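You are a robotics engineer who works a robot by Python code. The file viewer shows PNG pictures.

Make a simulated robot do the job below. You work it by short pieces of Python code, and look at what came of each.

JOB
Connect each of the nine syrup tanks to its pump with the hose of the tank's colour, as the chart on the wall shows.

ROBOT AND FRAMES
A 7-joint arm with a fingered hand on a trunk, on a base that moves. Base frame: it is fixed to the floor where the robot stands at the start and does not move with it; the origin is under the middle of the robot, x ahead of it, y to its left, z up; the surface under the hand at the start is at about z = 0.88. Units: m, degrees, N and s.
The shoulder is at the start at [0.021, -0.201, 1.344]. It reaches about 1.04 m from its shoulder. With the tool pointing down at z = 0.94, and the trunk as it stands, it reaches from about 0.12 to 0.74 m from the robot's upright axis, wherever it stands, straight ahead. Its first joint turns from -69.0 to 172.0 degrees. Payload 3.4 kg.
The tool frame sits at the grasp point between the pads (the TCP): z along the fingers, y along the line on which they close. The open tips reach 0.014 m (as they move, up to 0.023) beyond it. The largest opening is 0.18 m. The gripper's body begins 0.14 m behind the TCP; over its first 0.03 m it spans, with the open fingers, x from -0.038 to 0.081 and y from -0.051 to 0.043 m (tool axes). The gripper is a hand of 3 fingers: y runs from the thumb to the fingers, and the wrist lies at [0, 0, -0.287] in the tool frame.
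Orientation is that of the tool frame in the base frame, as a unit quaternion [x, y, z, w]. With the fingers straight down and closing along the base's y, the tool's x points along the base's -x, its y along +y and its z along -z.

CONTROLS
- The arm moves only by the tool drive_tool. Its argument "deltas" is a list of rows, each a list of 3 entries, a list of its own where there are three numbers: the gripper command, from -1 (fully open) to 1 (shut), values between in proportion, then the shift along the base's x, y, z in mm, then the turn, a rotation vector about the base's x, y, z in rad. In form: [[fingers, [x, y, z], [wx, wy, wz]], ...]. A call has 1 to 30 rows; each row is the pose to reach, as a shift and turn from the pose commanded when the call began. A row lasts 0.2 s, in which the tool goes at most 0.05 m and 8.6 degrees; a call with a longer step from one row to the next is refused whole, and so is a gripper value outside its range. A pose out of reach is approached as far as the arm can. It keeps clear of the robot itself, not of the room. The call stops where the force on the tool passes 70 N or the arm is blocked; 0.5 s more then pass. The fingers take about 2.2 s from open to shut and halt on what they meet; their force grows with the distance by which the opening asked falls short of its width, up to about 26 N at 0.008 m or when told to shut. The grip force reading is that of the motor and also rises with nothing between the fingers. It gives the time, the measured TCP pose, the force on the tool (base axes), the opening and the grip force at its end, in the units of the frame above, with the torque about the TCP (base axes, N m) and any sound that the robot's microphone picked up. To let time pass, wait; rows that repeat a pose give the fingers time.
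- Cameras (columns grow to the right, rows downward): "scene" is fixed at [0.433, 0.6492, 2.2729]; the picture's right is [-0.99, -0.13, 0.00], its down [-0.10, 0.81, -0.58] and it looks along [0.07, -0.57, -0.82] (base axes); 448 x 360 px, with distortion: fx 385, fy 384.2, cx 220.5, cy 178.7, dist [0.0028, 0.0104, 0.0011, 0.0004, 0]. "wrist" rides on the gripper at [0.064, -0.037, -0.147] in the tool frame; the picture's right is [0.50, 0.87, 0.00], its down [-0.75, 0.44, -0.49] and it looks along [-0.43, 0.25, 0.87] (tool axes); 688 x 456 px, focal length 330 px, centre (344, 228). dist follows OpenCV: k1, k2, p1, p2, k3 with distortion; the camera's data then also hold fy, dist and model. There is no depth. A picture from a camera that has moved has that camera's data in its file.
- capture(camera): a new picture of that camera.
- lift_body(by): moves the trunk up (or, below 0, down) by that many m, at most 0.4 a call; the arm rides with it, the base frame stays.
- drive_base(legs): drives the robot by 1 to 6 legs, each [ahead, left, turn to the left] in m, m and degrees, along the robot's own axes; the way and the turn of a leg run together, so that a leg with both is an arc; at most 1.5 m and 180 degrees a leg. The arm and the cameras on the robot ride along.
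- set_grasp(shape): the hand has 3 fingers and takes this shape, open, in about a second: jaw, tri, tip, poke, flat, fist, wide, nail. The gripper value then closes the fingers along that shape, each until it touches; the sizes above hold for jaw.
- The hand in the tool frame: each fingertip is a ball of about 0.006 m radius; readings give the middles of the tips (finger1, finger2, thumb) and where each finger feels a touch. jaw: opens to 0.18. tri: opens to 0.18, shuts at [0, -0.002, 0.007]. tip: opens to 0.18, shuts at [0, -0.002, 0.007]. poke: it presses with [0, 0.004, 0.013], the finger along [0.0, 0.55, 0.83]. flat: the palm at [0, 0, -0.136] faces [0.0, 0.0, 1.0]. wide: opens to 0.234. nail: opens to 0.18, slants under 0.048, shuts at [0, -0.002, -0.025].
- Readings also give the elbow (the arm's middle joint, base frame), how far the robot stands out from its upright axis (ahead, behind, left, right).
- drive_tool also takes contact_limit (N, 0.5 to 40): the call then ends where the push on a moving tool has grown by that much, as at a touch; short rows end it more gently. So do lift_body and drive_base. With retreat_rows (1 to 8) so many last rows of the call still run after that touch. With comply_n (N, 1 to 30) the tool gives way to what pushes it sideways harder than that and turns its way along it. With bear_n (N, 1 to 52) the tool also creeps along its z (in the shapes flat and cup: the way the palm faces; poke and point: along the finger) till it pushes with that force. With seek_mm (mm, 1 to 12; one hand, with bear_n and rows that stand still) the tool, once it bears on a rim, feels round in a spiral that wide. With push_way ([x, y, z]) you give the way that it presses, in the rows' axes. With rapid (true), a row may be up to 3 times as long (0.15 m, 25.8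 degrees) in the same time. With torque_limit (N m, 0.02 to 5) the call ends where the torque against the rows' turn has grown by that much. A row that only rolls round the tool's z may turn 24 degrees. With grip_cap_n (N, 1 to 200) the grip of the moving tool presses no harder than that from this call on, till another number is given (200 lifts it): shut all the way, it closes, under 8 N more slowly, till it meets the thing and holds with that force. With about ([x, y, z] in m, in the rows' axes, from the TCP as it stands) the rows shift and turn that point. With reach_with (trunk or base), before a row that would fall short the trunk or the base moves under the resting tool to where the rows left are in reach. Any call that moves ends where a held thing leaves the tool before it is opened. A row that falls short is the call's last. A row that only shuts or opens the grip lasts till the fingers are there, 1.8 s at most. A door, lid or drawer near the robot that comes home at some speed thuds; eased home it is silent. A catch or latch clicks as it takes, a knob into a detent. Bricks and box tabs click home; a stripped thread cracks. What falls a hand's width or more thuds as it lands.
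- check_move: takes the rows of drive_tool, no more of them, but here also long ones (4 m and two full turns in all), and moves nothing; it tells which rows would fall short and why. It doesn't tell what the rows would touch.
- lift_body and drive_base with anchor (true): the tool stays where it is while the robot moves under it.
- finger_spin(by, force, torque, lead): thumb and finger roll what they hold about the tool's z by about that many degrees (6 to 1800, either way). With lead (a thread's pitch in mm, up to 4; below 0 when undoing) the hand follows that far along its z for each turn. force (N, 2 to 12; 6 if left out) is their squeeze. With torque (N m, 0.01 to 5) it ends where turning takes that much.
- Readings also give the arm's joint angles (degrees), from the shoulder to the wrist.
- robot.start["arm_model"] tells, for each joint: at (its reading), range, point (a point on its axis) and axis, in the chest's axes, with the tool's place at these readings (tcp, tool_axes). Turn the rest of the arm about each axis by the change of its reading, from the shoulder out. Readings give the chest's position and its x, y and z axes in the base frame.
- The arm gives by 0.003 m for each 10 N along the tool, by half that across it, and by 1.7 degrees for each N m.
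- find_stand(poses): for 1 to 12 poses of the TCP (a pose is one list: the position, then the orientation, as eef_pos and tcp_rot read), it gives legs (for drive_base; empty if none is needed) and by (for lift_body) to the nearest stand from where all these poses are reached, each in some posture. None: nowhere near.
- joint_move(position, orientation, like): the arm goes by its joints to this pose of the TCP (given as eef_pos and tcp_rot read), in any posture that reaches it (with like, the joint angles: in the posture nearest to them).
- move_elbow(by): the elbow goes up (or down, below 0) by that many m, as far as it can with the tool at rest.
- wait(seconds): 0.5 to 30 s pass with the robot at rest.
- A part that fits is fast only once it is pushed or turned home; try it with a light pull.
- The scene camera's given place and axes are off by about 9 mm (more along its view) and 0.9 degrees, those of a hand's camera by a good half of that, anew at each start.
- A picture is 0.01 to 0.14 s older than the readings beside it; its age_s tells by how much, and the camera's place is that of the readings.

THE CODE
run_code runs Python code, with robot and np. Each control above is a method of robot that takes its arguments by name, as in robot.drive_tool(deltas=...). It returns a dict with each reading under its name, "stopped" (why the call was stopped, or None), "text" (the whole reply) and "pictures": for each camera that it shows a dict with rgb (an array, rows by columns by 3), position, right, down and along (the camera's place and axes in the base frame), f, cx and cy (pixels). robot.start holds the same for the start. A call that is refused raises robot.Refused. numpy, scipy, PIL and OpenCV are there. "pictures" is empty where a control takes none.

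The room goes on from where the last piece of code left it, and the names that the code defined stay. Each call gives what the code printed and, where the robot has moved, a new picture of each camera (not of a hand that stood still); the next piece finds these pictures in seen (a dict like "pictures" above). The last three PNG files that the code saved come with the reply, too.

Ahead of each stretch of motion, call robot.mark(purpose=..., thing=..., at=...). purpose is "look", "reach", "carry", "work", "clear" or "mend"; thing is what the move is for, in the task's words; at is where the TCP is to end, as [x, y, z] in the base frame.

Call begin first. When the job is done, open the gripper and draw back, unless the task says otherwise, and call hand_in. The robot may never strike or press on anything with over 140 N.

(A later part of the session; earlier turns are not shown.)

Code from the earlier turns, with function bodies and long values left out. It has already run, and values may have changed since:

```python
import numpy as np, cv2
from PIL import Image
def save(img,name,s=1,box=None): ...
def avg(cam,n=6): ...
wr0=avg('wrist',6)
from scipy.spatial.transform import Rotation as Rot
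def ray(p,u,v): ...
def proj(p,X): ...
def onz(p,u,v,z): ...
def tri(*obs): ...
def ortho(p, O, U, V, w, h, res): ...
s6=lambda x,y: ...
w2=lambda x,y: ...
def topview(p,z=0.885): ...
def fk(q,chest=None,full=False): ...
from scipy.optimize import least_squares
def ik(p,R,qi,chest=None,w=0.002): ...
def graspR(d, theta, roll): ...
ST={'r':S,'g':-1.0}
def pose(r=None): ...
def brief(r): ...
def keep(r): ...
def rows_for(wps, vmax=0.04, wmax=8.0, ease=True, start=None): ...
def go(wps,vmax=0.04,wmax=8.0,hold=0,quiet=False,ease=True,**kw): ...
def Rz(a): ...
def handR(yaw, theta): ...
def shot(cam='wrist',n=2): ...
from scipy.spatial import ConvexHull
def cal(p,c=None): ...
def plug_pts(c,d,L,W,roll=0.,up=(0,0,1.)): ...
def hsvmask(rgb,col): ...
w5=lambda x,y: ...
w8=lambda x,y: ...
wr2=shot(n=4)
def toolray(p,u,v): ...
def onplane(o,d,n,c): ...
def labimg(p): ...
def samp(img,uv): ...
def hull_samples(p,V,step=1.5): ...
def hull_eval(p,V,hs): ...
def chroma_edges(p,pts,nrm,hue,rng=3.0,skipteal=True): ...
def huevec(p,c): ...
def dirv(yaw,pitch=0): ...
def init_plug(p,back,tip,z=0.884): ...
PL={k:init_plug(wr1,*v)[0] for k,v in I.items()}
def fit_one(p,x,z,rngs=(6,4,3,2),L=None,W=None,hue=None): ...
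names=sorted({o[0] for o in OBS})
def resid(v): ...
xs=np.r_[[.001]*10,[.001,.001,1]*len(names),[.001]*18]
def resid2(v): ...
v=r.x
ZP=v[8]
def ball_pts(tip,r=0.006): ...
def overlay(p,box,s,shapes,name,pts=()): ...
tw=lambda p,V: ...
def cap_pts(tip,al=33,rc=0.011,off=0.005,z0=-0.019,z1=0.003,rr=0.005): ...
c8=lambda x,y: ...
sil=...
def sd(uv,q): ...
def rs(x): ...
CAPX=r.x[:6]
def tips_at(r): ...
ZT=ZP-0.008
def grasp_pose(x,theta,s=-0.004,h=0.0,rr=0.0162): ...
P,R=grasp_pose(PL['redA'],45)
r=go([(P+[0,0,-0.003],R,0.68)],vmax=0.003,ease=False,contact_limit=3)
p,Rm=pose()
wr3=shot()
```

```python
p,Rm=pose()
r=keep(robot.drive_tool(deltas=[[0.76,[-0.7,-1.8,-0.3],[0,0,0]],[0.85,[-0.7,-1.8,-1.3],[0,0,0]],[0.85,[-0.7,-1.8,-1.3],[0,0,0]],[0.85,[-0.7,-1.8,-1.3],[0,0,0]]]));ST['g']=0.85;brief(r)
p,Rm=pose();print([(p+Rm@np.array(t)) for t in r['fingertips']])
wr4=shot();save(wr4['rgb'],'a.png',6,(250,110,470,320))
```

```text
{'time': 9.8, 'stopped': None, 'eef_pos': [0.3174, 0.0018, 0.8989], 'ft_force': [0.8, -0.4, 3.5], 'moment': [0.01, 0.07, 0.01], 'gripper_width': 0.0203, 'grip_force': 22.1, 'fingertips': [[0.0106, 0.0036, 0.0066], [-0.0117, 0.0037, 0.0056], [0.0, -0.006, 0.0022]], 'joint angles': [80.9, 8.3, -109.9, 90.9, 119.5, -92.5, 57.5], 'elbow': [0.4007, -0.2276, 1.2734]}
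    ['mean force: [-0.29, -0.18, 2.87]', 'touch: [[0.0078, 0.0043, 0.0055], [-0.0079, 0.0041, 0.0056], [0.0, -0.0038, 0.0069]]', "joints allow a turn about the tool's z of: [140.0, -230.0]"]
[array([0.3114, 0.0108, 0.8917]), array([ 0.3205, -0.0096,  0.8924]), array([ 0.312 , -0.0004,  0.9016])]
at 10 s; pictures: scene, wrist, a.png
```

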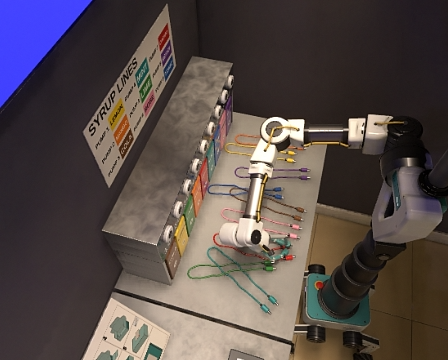

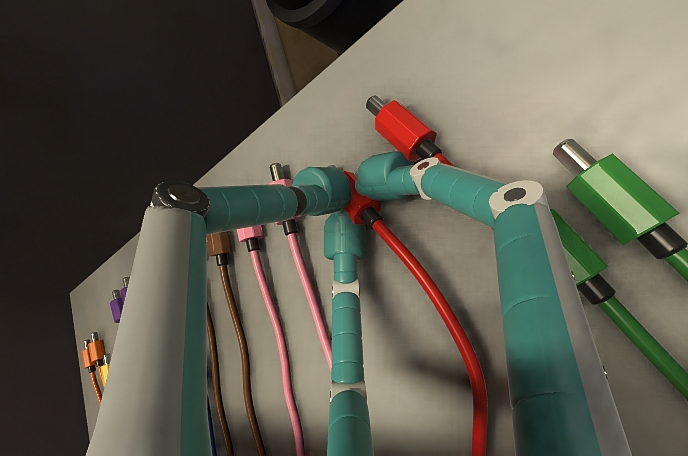

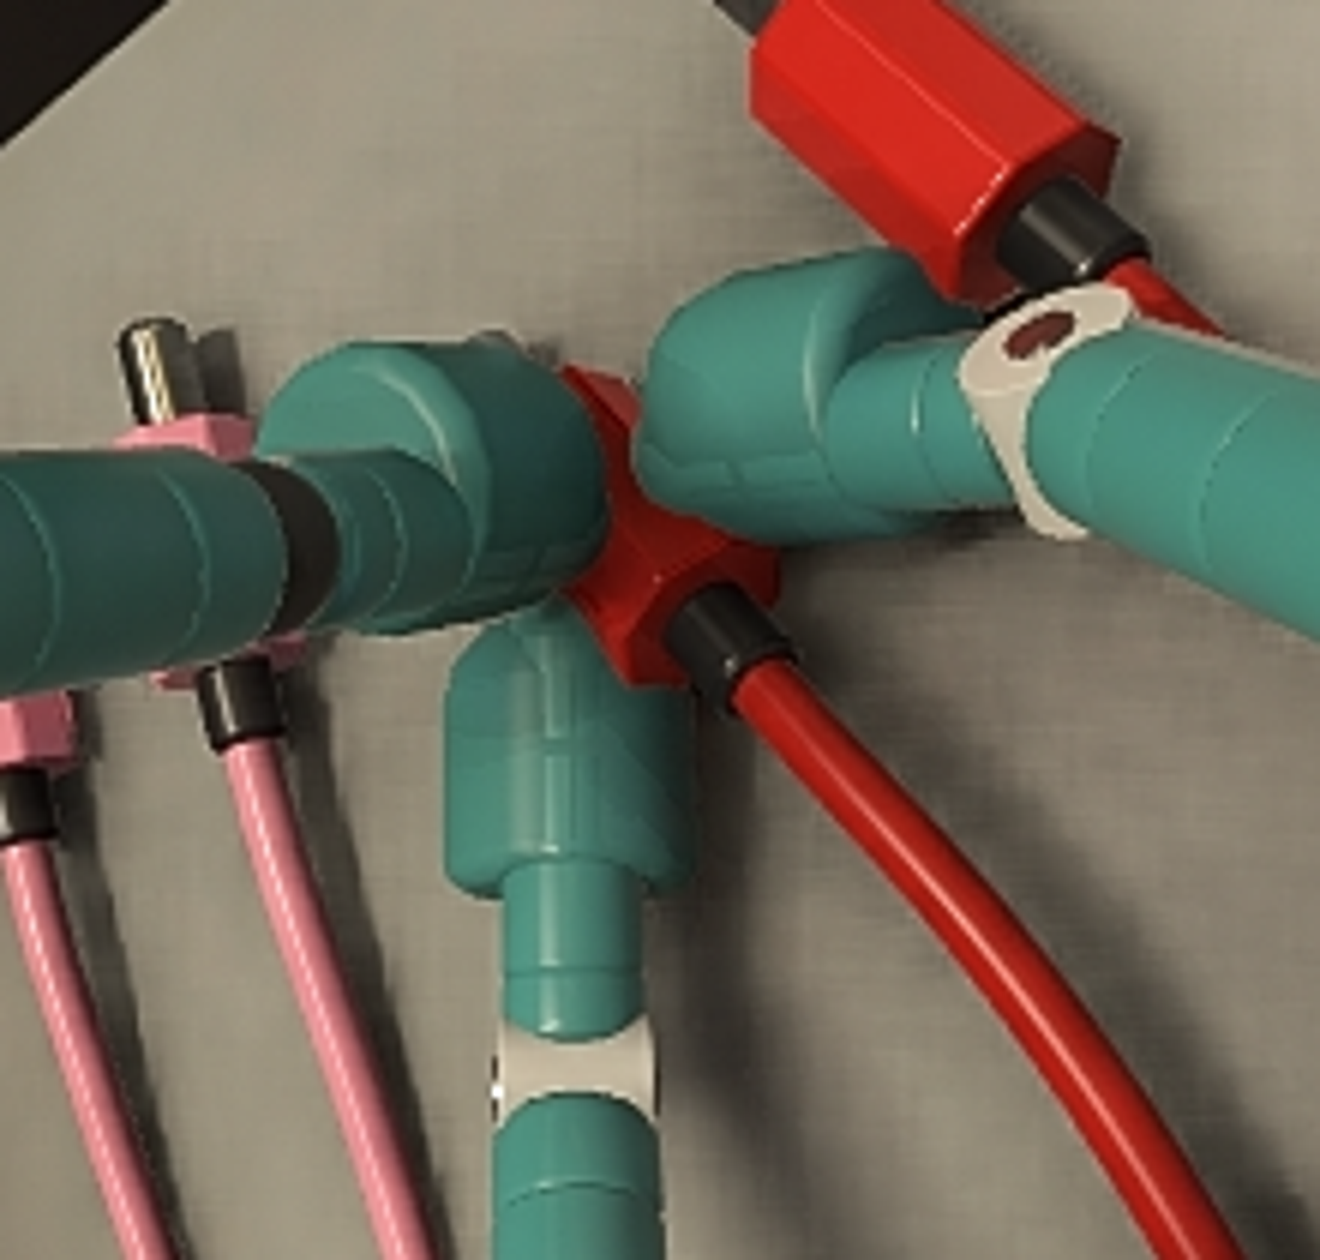

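```python
robot.mark(purpose='carry',thing='cherry hose, first plug, to the cherry tank',at=[0.60,-0.2,0.95])
r=keep(robot.drive_tool(deltas=[[0.85,[0,0,z],[0,0,0]] for z in (6,16,35,55,65)]));brief(r)
wr5=shot();save(wr5['rgb'],'a.png',8,(270,130,430,280))
sc5=shot('scene',6);save(sc5['rgb'],'b.png',12,(230,190,330,280))
```

```text
{'time': 11.3, 'stopped': None, 'eef_pos': [0.3166, 0.0018, 0.9618], 'ft_force': [-0.4, 0.4, -0.2], 'moment': [0.01, 0.0, -0.06], 'gripper_width': 0.0194, 'grip_force': 19.7, 'fingertips': [[0.0106, 0.0036, 0.0066], [-0.0117, 0.0037, 0.0056], [-0.0005, -0.0066, 0.0033]], 'joint angles': [86.0, 10.8, -105.9, 96.4, 123.9, -95.5, 61.3], 'elbow': [0.4029, -0.2447, 1.308]}
    ['touch: [[0.008, 0.0042, 0.0055], [-0.0085, 0.0045, 0.0049], [0.0, -0.0032, 0.0048]]', "joints allow a turn about the tool's z of: [140.0, -240.0]"]
at 14 s; pictures: scene, wrist, a.png, b.png
```

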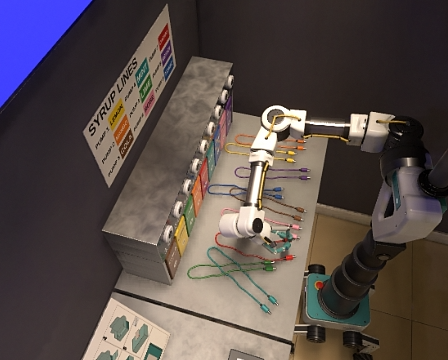

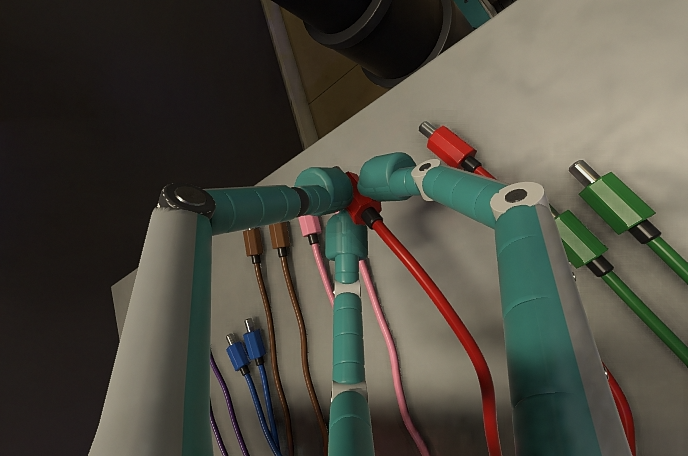

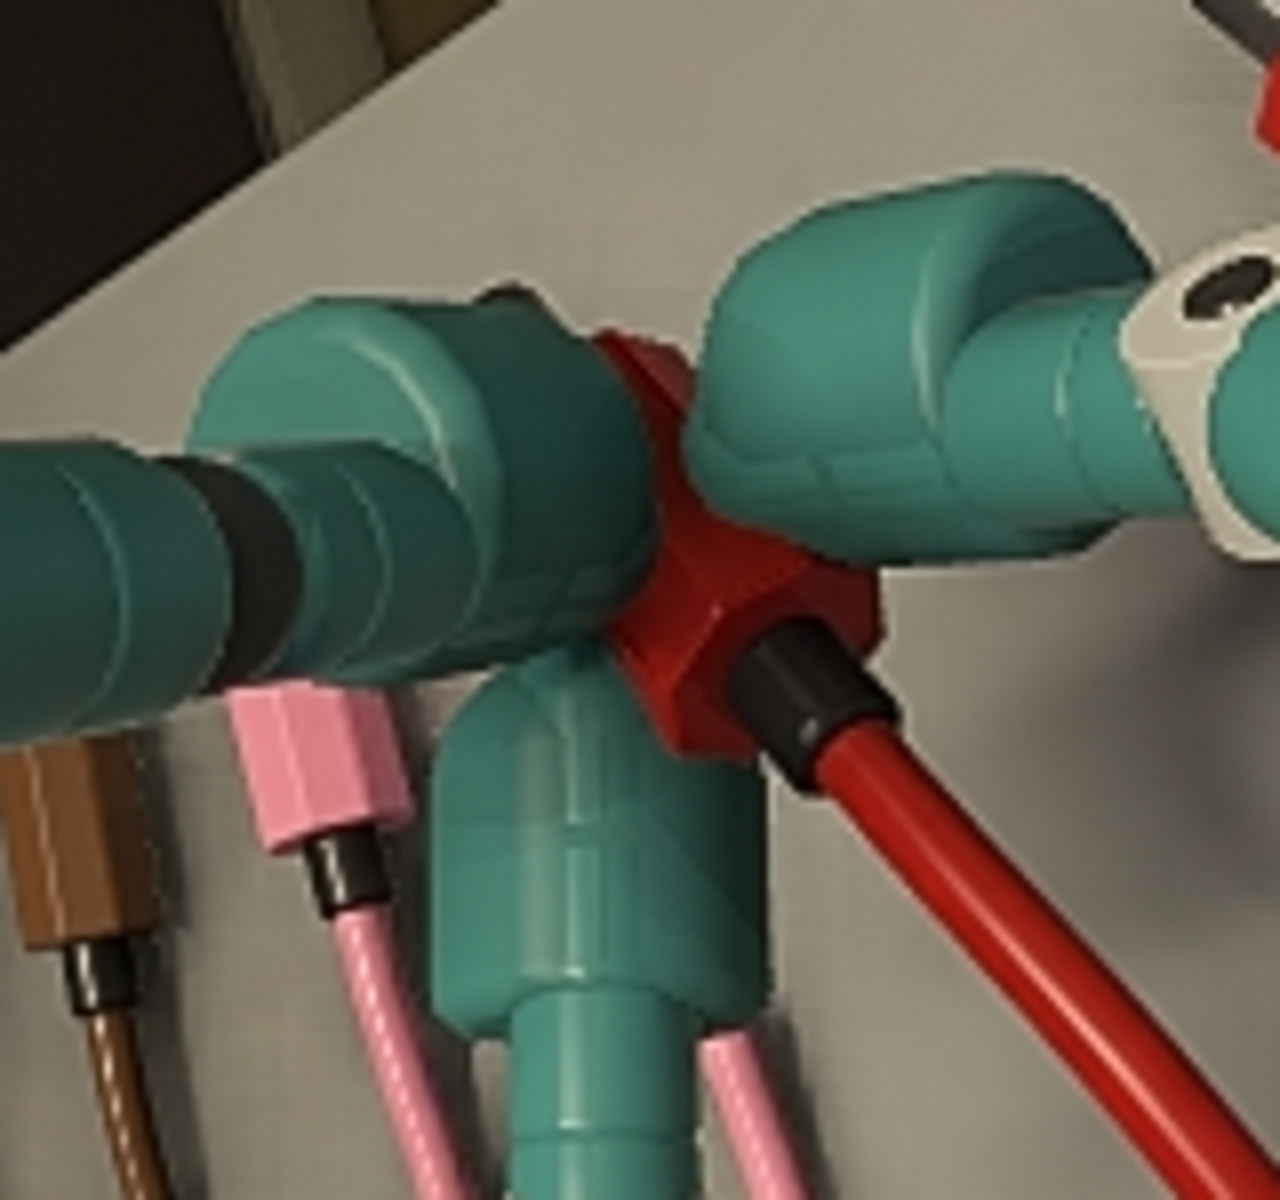

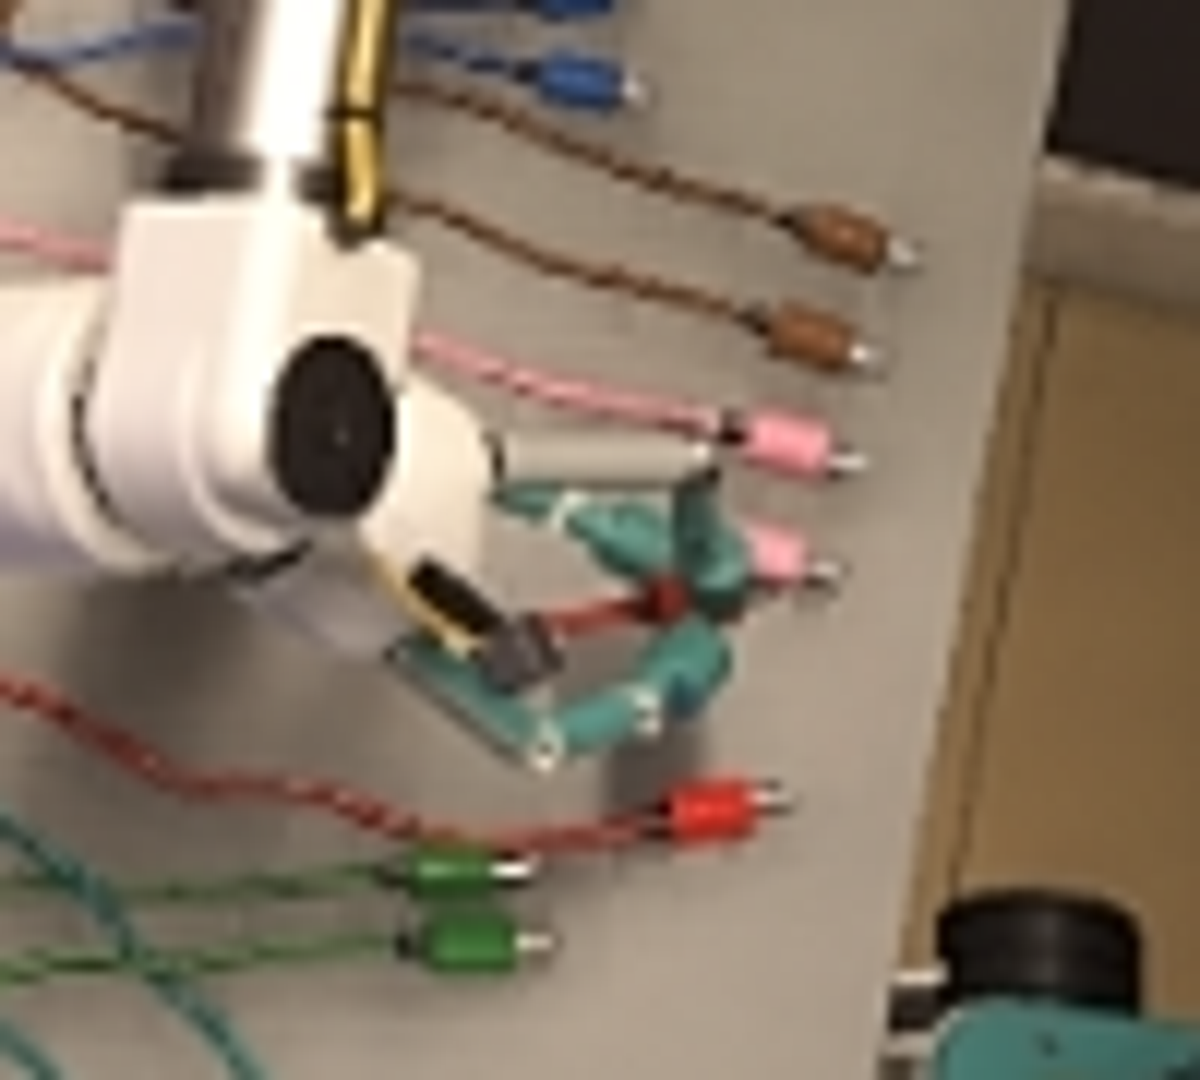

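```python
PD=dict(L=0.026,W=0.016,pr=0.004,pl=0.014,cr=0.004,cl=0.008,hr=0.0026)
def cyl(c,F,s0,s1,r,n=32):
    a=np.linspace(0,2*np.pi,n,endpoint=False);ring=r*(np.outer(np.cos(a),F[:,1])+np.outer(np.sin(a),F[:,2]))
    return np.vstack([c+F[:,0]*s0+ring,c+F[:,0]*s1+ring])
def parts(c,F):
    L=PD['L'];a=np.radians(22.5+45*np.arange(8));rr=PD['W']/2/np.cos(np.radians(22.5));ring=rr*(np.outer(np.cos(a),F[:,1])+np.outer(np.sin(a),F[:,2]))
    body=np.vstack([c+F[:,0]*L/2+ring,c-F[:,0]*L/2+ring])
    pin=np.vstack([cyl(c,F,L/2,L/2+PD['pl']-0.0012,PD['pr']),cyl(c,F,L/2+PD['pl']-1e-5,L/2+PD['pl'],PD['pr']-0.0012)])
    return dict(body=body,rear=body[8:],pin=pin,col=cyl(c,F,-L/2-PD['cl'],-L/2,PD['cr']),hose=cyl(c,F,-L/2-PD['cl']-0.012,-L/2-PD['cl'],PD['hr']))
def frameF(d,up=(0,0,1.)):
    d=np.array(d,float);d/=np.linalg.norm(d);s=np.cross(up,d);s/=np.linalg.norm(s);return np.stack([d,s,np.cross(d,s)],1)
sh=[]
for nm in ('redB','greenB'):
    x=fit_one(wr5,PL[nm],ZP)[0];print(nm,x,PL[nm]);sh+=list(parts(np.r_[x[:2],ZP],frameF(dirv(x[2]))).values())
overlay(wr5,(400,105,670,270),5,sh,'a.png')
sh=[]
for nm in ('redB','greenB','redA'):
    x=fit_one(wr3,PL[nm],ZP)[0];print(nm,x,PL[nm]);sh+=list(parts(np.r_[x[:2],ZP],frameF(dirv(x[2]))).values())
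overlay(wr3,(310,85,470,240),8,sh,'b.png');overlay(wr3,(530,130,688,280),7,sh,'c.png')
```

```text
redB [  0.2976   0.0411 200.5884] [  0.2983   0.0415 199.1907]
greenB [  0.368    0.0964 191.2569] [  0.3682   0.0968 191.3535]
redB [  0.2992   0.0417 199.3451] [  0.2983   0.0415 199.1907]
greenB [  0.3682   0.0968 191.3347] [  0.3682   0.0968 191.3535]
redA [  0.3151   0.0038 202.1334] [  0.3139   0.0027 202.3449]
at 14 s; pictures: a.png, b.png, c.png
```

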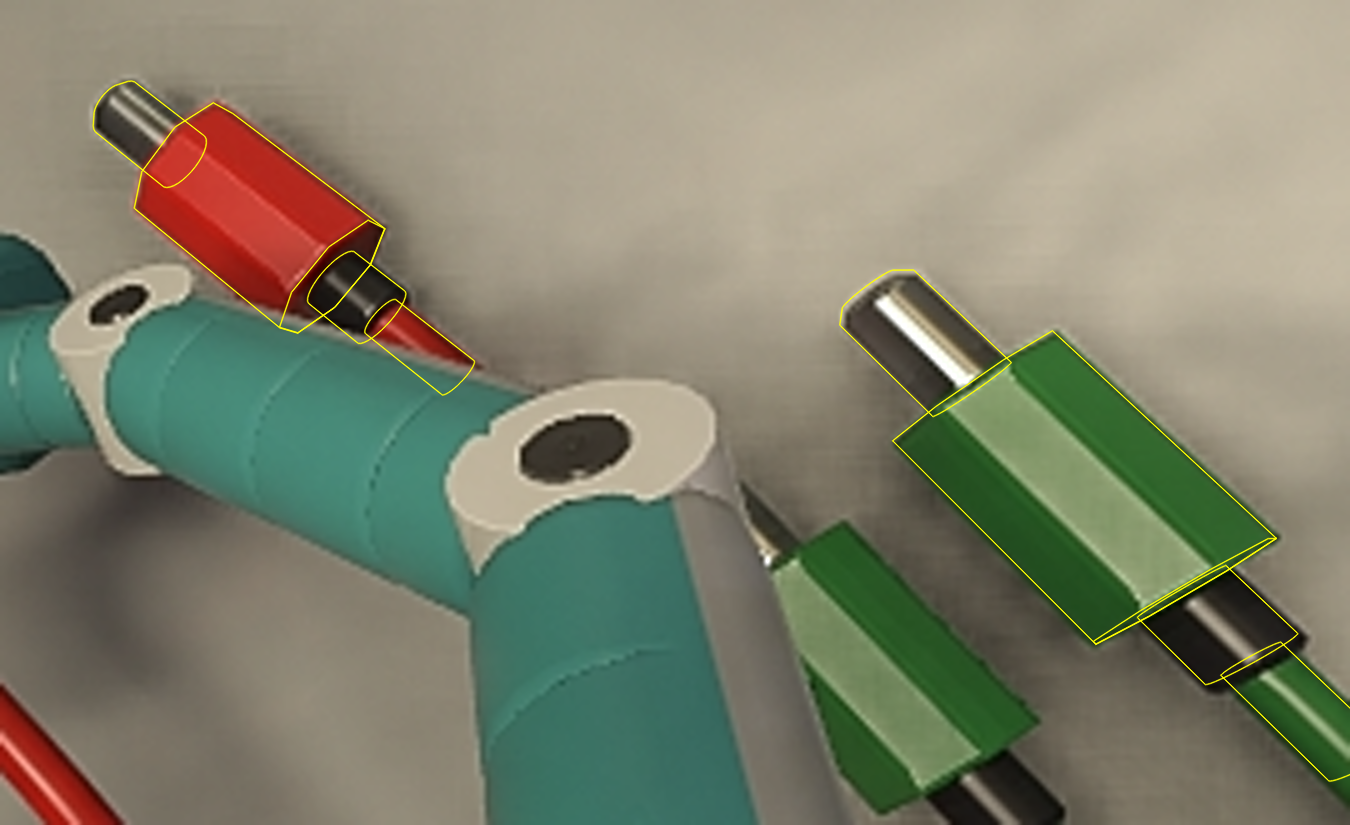

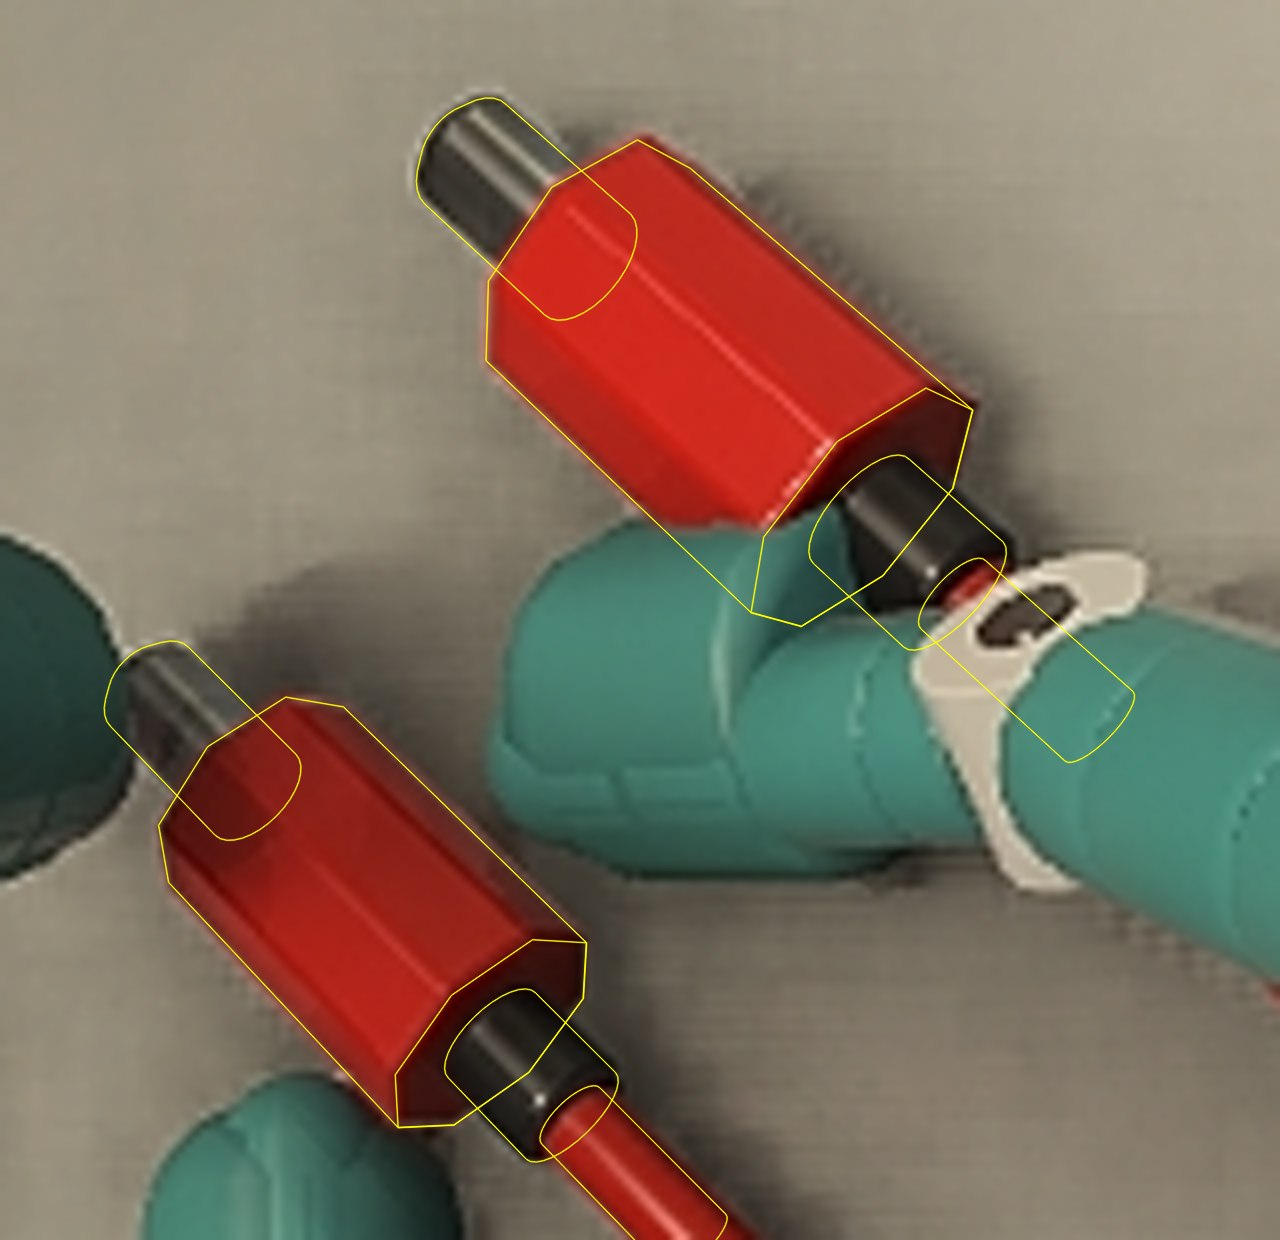

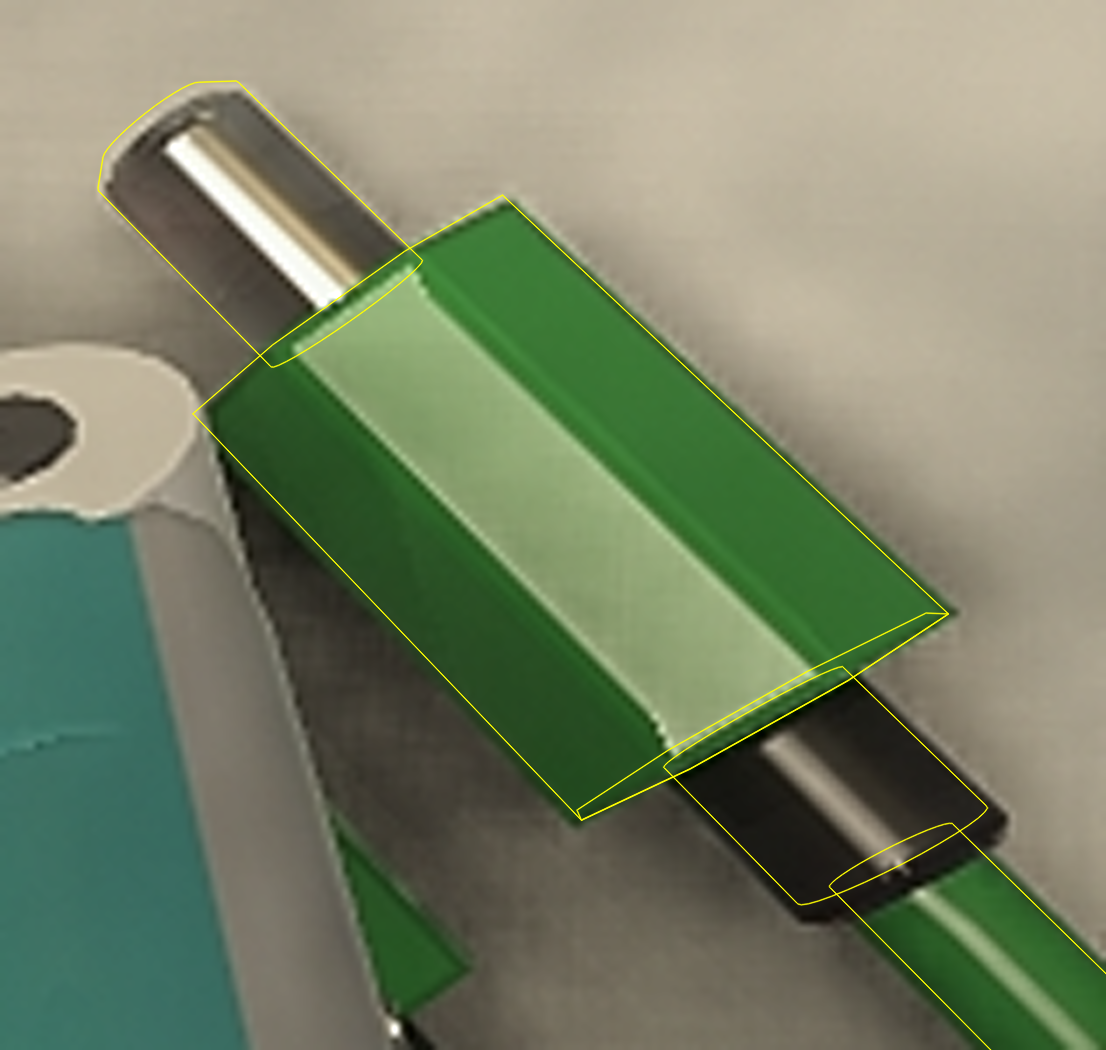

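```python
PD.update(cl=0.009,cr=0.0041,hr=0.0025,W=0.0162)
def parse_touch(r):
    for l in r['text'].split('\n'):
        if l.startswith('touch:'): return eval(l[6:].replace(' -]',' None]').replace('[-,','[None,').replace(' -,',' None,'))
    return [None]*3
def toolcam(p):
    pc=cal(p);q=dict(pc);q['position']=p['R'].T@(pc['position']-p['pos'])
    for k in('right','down','along'): q[k]=p['R'].T@pc[k]
    return q
def handF(x):
    # x: centre(3), theta, yaw, roll (deg) in the tool frame
    t=np.radians(x[3]);d=np.array([0,-np.sin(t),np.cos(t)]);u=np.array([0,-np.cos(t),-np.sin(t)])
    F=np.stack([d,np.cross(u,d),u],1)
    return F@Rot.from_euler('zx',[x[4],x[5]],degrees=True).as_matrix()
def fit_hand(p,x0,rngs=(5,4,3,2,1.5),name=None,teal=False,sig=(0.0007,0.003,0.003,8,2.5,8)):
    pc=toolcam(p);lab=labimg(p);x=np.array(x0,float);x0=x.copy()
    caps=[proj(pc,np.vstack([cap_pts(p['tips'][i],*CAPX),ball_pts(p['tips'][i])])) for i in (0,2)]
    fm=hsvmask(p['rgb'],'teal').astype(np.float32)[...,None]
    for rg in rngs:
        Pp=parts(x[:3],handF(x));UV={k:proj(pc,V) for k,V in Pp.items()};E=[]
        for k,occ in (('body',['col','hose']),('rear',['col','hose']),('col',['hose']),('pin',['body'])):
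            hs=hull_samples(pc,Pp[k],0.8) if k in('body','rear') else hull_samples2(pc,Pp[k],0.8)
            q=hull_eval(pc,Pp[k],hs);n=hs[:,3:];ok=np.ones(len(q),bool)
            for o in occ: ok&=sd(UV[o],q)>1.2
            if k=='rear': ok&=sd(UV['body'],q)<-1.0
            for c in caps: ok&=sd(c,q)>(1.0 if not teal else 2.5)
            ts=np.arange(-rg-1,rg+1.01,0.25);pr=samp(lab,q[:,None,:]+ts[None,:,None]*n[:,None,:])
            df=pr[:,4:]-pr[:,:-4];g=np.linalg.norm(df*[1,.8,.8],axis=2);tc=ts[2:-2]
            if k in('col','rear'): g=g*(df[...,0]>-0.3) if k=='rear' else g*((df[...,0]>0)|(np.linalg.norm(pr[:,4:,1:],axis=2)>np.linalg.norm(pr[:,:-4,1:],axis=2)+2))
            gw=g*np.exp(-0.5*(tc/(rg*0.9))**2);kk=gw.argmax(1);t=np.zeros(len(q))
            for j in range(len(q)):
                s=slice(max(kk[j]-3,0),kk[j]+4);w=np.clip(g[j,s]-0.5*g[j,kk[j]],0,None)+1e-9;t[j]=(w*tc[s]).sum()/w.sum()
            gm=g[np.arange(len(q)),kk];ok&=(gm>(1.5 if k=='rear' else 3))&(np.abs(t)<rg-0.2)
            if not teal: ok&=samp(fm,q+(t[:,None]-1.5)*n)[:,0]<0.3
            E.append((k,hs[ok],(q+t[:,None]*n)[ok]))
        def res(x):
            Pp=parts(x[:3],handF(x))
            return np.concatenate([((hull_eval(pc,Pp[k],hs)-e)*hs[:,3:]).sum(1)/0.8 for k,hs,e in E if len(hs)]+[(x-x0)/sig])
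        r=least_squares(res,x,loss='soft_l1',f_scale=0.7,x_scale=[.001]*3+[2]*3);x=r.x
    sdv=np.sqrt(np.diag(np.linalg.inv(r.jac.T@r.jac)))
    if name:
        box=np.array((290,140,410,250));s=9
        big=cv2.resize(p['rgb'][box[1]:box[3],box[0]:box[2]],None,fx=s,fy=s,interpolation=cv2.INTER_CUBIC)
        big=(255*(big/255.)**0.7).astype(np.uint8)
        for V in parts(x[:3],handF(x)).values():
            uv=(proj(pc,V)-box[:2]+.5)*s-.5;cv2.polylines(big,[np.round(uv[ConvexHull(uv).vertices]*16).astype(np.int32)],True,(255,255,0),1,cv2.LINE_AA,4)
        for k,hs,e in E:
            for a in (e-box[:2]+.5)*s-.5: cv2.circle(big,tuple(np.round(a).astype(int)),2,(255,255,255),-1)
        Image.fromarray(big).save(name)
    F=handF(x);print('hand fit',x,'sd',sdv,'n',[len(e[1]) for e in E],'rms %.2f'%(0.8*np.sqrt(np.mean(r.fun[:-6]**2))),'tip',x[:3]+F[:,0]*0.027)
    return x
def hull_samples2(p,V,step):
    uv=proj(p,V);h=ConvexHull(uv).vertices;out=[];acc=0
    for a,b in zip(h,np.roll(h,-1)):
        e=uv[b]-uv[a];l=np.linalg.norm(e)
        while acc<l: out.append((a,b,acc/l,e[1]/l,-e[0]/l));acc+=step
        acc-=l
    return np.array(out)
c0=wr4['R'].T@(np.r_[0.3145,0.002,ZP+.001]-wr4['pos']);print(c0)
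x4=fit_hand(wr4,np.r_[0,c0[1:],45,0,0],name='a.png')
x5=fit_hand(wr5,np.r_[0,x4[1:3],40,0,0],name='b.png')
# sockets from the first picture
c3=lambda x,y:((x+.5)/3-.5+90,(y+.5)/3-.5+50)
pc=cal(wr0)
foot=[onz(pc,*c3(*a),ZT) for a in [(340,278),(466,362),(582,442),(688,510),(790,577),(880,640)]];print(np.array(foot))
```

```text
[0.0013 0.0058 0.0093]
hand fit [-0.0008  0.0041  0.0129 38.7583 -0.6147  0.3119] sd [0.0003 0.0002 0.0009 0.4807 0.2742 2.2748] n [58, 35, 61, 16] rms 0.34 tip [-0.0005 -0.0128  0.0339]
hand fit [-0.0009  0.0049  0.0113 36.2972 -0.4222 -2.1715] sd [0.0003 0.0002 0.0008 0.5057 0.2753 2.1021] n [62, 42, 70, 11] rms 0.42 tip [-0.0007 -0.0111  0.0331]
[[ 0.6599 -0.2607  0.8792]
 [ 0.6716 -0.1698  0.8792]
 [ 0.6852 -0.078   0.8792]
 [ 0.695   0.0112  0.8792]
 [ 0.7064  0.1044  0.8792]
 [ 0.7203  0.1949  0.8792]]
at 14 s; pictures: a.png, b.png
```

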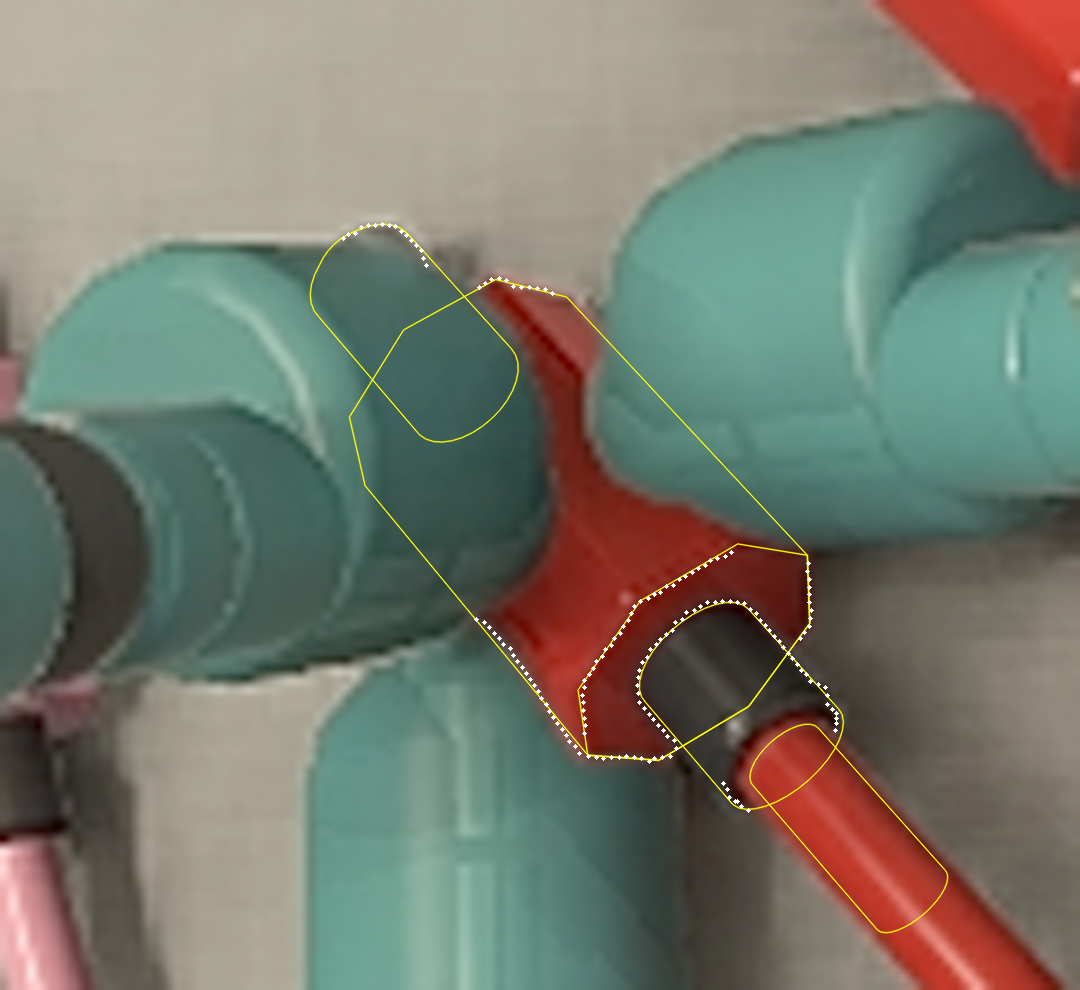

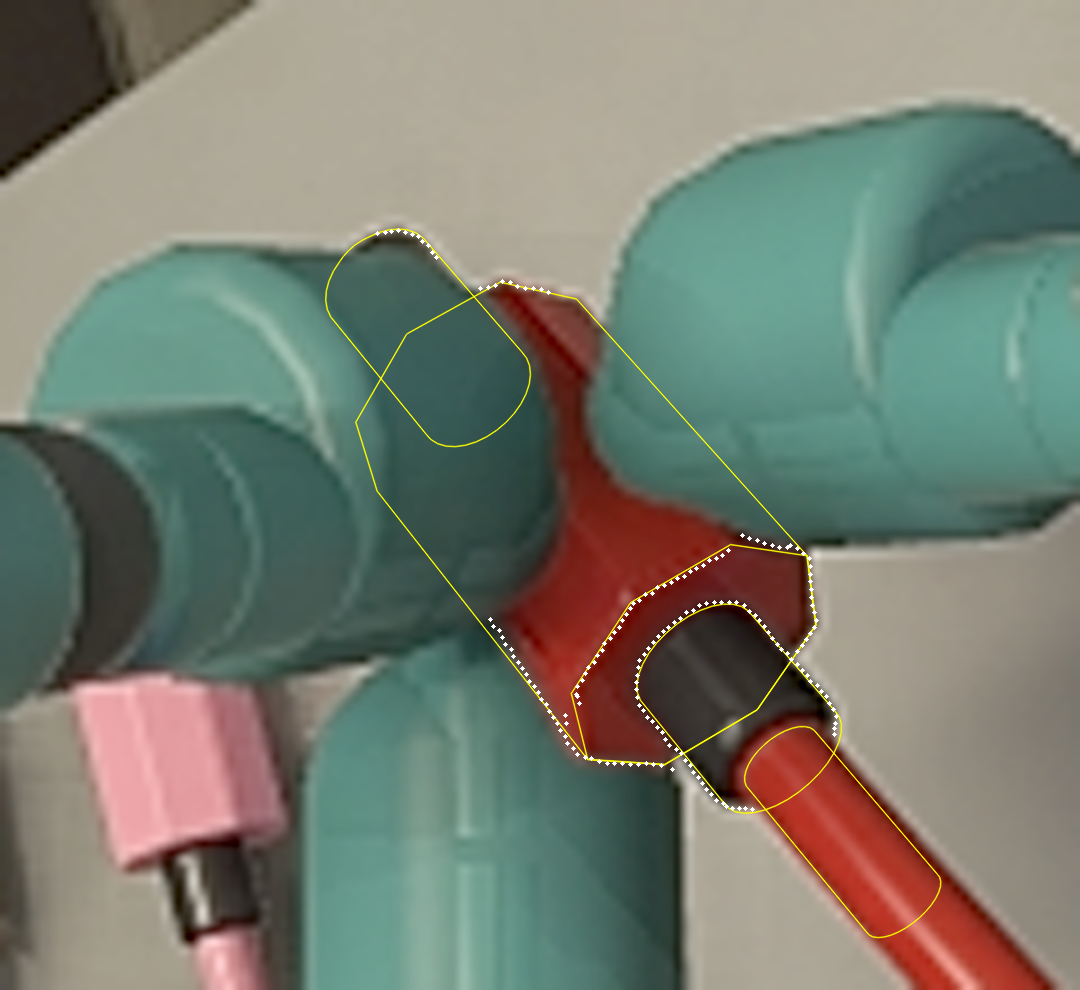

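```python
foot=np.array(foot);k=np.polyfit(foot[:,1],foot[:,0],1);print(k,np.degrees(np.arctan(k[0])))
YAW=-np.degrees(np.arctan(k[0]));NRM=dirv(YAW);LAT=np.array([-NRM[1],NRM[0],0])
D0=np.array([k[1],0,0])@NRM
tank_px={1:(844,651),2:(743,584),3:(633,513),4:(515,436),5:(385,351),6:(243,262)};pump_px={1:(868,845),2:(738,768),3:(592,685),4:(432,592),5:(249,486)}
for nm,dd in(('tank',tank_px),('pump',pump_px)):
    for i,a in dd.items():
        X=onplane(*ray(pc,*c3(*a)),NRM,D0);print(nm,i,X,round(X@LAT,4))
def faceview(p,D,l0=0.35,l1=-0.6,z0=1.26,z1=0.86,res=0.0006):
    return ortho(cal(p),NRM*D+LAT*l0+[0,0,z0],-LAT,[0,0,-1],int((l0-l1)/res),int((z0-z1)/res),res)
Image.fromarray(faceview(wr0,D0)).save('a.png')
```

```text
[0.1305 0.694 ] 7.433122726778105
tank 1 [0.7141 0.1533 0.9298] 0.2444
tank 2 [0.7022 0.0623 0.9286] 0.1526
tank 3 [ 0.6902 -0.0292  0.9297] 0.0603
tank 4 [ 0.6785 -0.1194  0.9298] -0.0307
tank 5 [ 0.6666 -0.2106  0.9298] -0.1226
tank 6 [ 0.655  -0.2995  0.9338] -0.2122
pump 1 [0.7142 0.1543 1.1126] 0.2454
pump 2 [0.7023 0.0632 1.1116] 0.1536
pump 3 [ 0.6903 -0.0287  1.113 ] 0.0609
pump 4 [ 0.6785 -0.1189  1.113 ] -0.0301
pump 5 [ 0.6666 -0.2105  1.1133] -0.1225
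at 14 s; pictures: a.png
```

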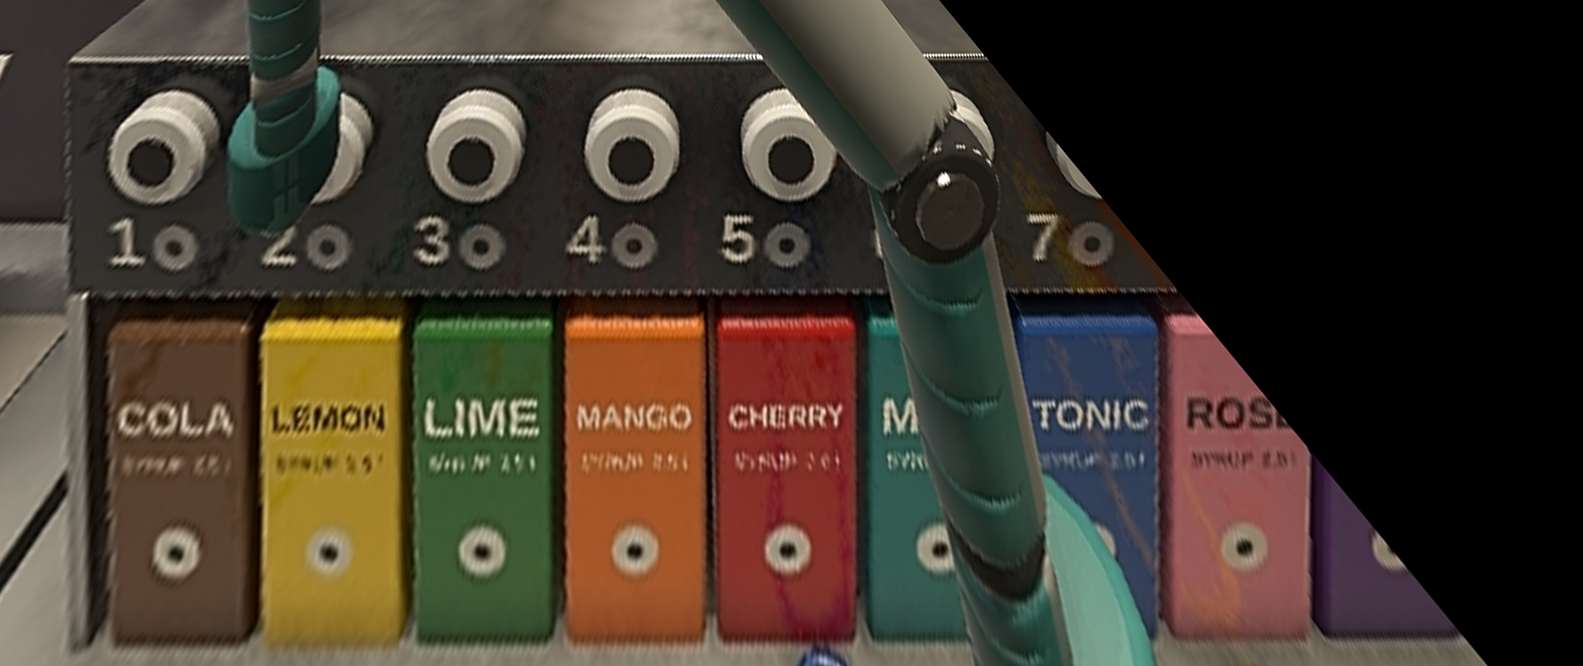

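```python
GR=dict(D=D0,l1=0.2444,pitch=0.0917,zt=0.9297,zp=1.113,yaw=YAW)
def axes(): n=dirv(GR['yaw']);return n,np.array([-n[1],n[0],0])
def socket(kind,i):
    n,l=axes();return n*GR['D']+l*(GR['l1']-GR['pitch']*(i-1))+[0,0,GR['zt' if kind=='tank' else 'zp']]
def ins_pose(x,sock,gap,roll=0.):
    n,l=axes();F=handF(np.r_[x[:5],0]);R=np.stack([n,l,[0,0,1.]],1)@Rot.from_euler('x',roll,degrees=True).as_matrix()@F.T
    return sock-n*gap-R@(x[:3]+F[:,0]*0.027),R
def check(wps,**k):
    rows=rows_for(wps,**k)
    if len(rows)>30: rows=[rows[int(round(i))] for i in np.linspace(0,len(rows)-1,30)]
    r=robot.check_move(deltas=rows);print(len(rows),r['text'])
P,R=ins_pose(x5,socket('tank',5),0.05);print(P)
wps=[([0.38,-0.05,1.02],handR(245,50),0.85),([0.49,-0.14,1.02],handR(305,45),0.85),(P+[0,0,0.01],R,0.85)]
check(wps)
q=np.array(ST['r']['joint angles'])
for w in wps:
    q,e=ik(np.array(w[0]),w[1],q);print(q.round(0),round(e,4),fk(q,full=True)[2][[3,5]].round(2).tolist())
```

```text
[ 0.584  -0.2006  0.9404]
21 every row is in reach
fingertips at the last pose, as now bent (base frame): [[0.585, -0.212, 0.944], [0.588, -0.188, 0.944], [0.591, -0.2, 0.954]]
[  95.    8. -107.  106.  111. -108.   32.] 0.0 [[0.41, -0.23, 1.36], [0.46, 0.12, 1.24]]
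[ 106.   16. -129.  129.   70.  -98.  -11.] 0.0 [[0.39, -0.28, 1.43], [0.37, 0.03, 1.22]]
[  95.   45. -147.  125.   -2.  -73.  -48.] 0.0 [[0.31, -0.46, 1.34], [0.35, -0.17, 1.12]]
at 18 s; pictures: scene, wrist
```

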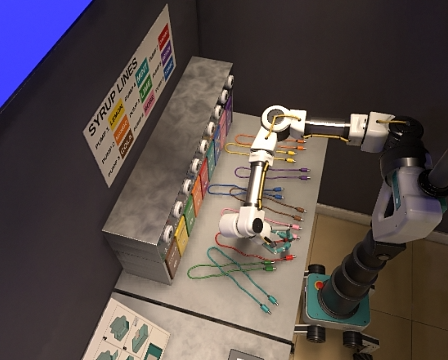

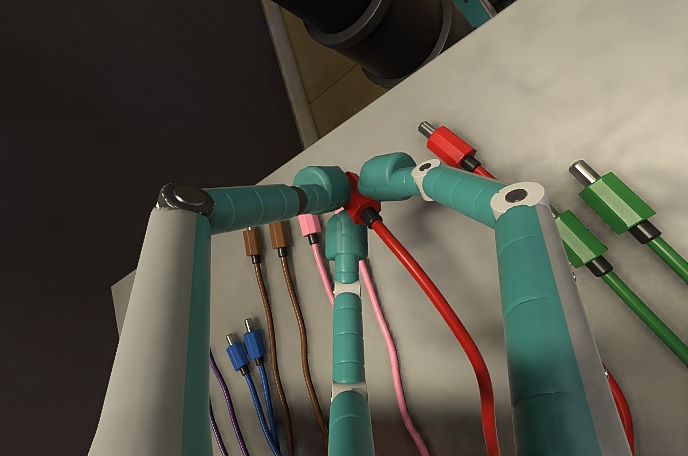

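```python
robot.mark(purpose='carry',thing='cherry hose, first plug, to the cherry tank',at=ins_pose(x5,socket('tank',5),-0.014)[0].tolist())
r=go(wps)
wr6=shot(n=3);x6=fit_hand(wr6,x5,name='b.png');save(wr6['rgb'],'a.png',2.2)
Image.fromarray(faceview(wr6,D0)).save('c.png')
```

```text
{'time': 23.2, 'stopped': None, 'eef_pos': [0.5858, -0.2, 0.9505], 'ft_force': [0.9, -0.6, -0.3], 'moment': [-0.01, -0.03, -0.02], 'gripper_width': 0.0175, 'grip_force': 13.2, 'fingertips': [[0.0126, 0.0048, 0.0061], [-0.0119, 0.0046, 0.006], [0.0004, -0.0063, 0.0041]], 'joint angles': [93.7, 44.2, -146.2, 125.3, -1.9, -73.2, -48.8], 'elbow': [0.3089, -0.4563, 1.3411]}
    ['touch: [[0.0075, 0.0056, 0.0068], [-0.0089, 0.0047, 0.0057], [0.0, -0.0018, 0.007]]', "joints allow a turn about the tool's z of: [340.0, -120.0]"]
hand fit [-0.0005  0.0062  0.0131 38.378  -2.2866 -1.3617] sd [0.0003 0.0002 0.0008 0.6034 0.3079 2.1643] n [70, 41, 68, 7] rms 0.42 tip [ 0.0005 -0.0106  0.0343]
at 24 s; pictures: scene, wrist, b.png, a.png, c.png
```

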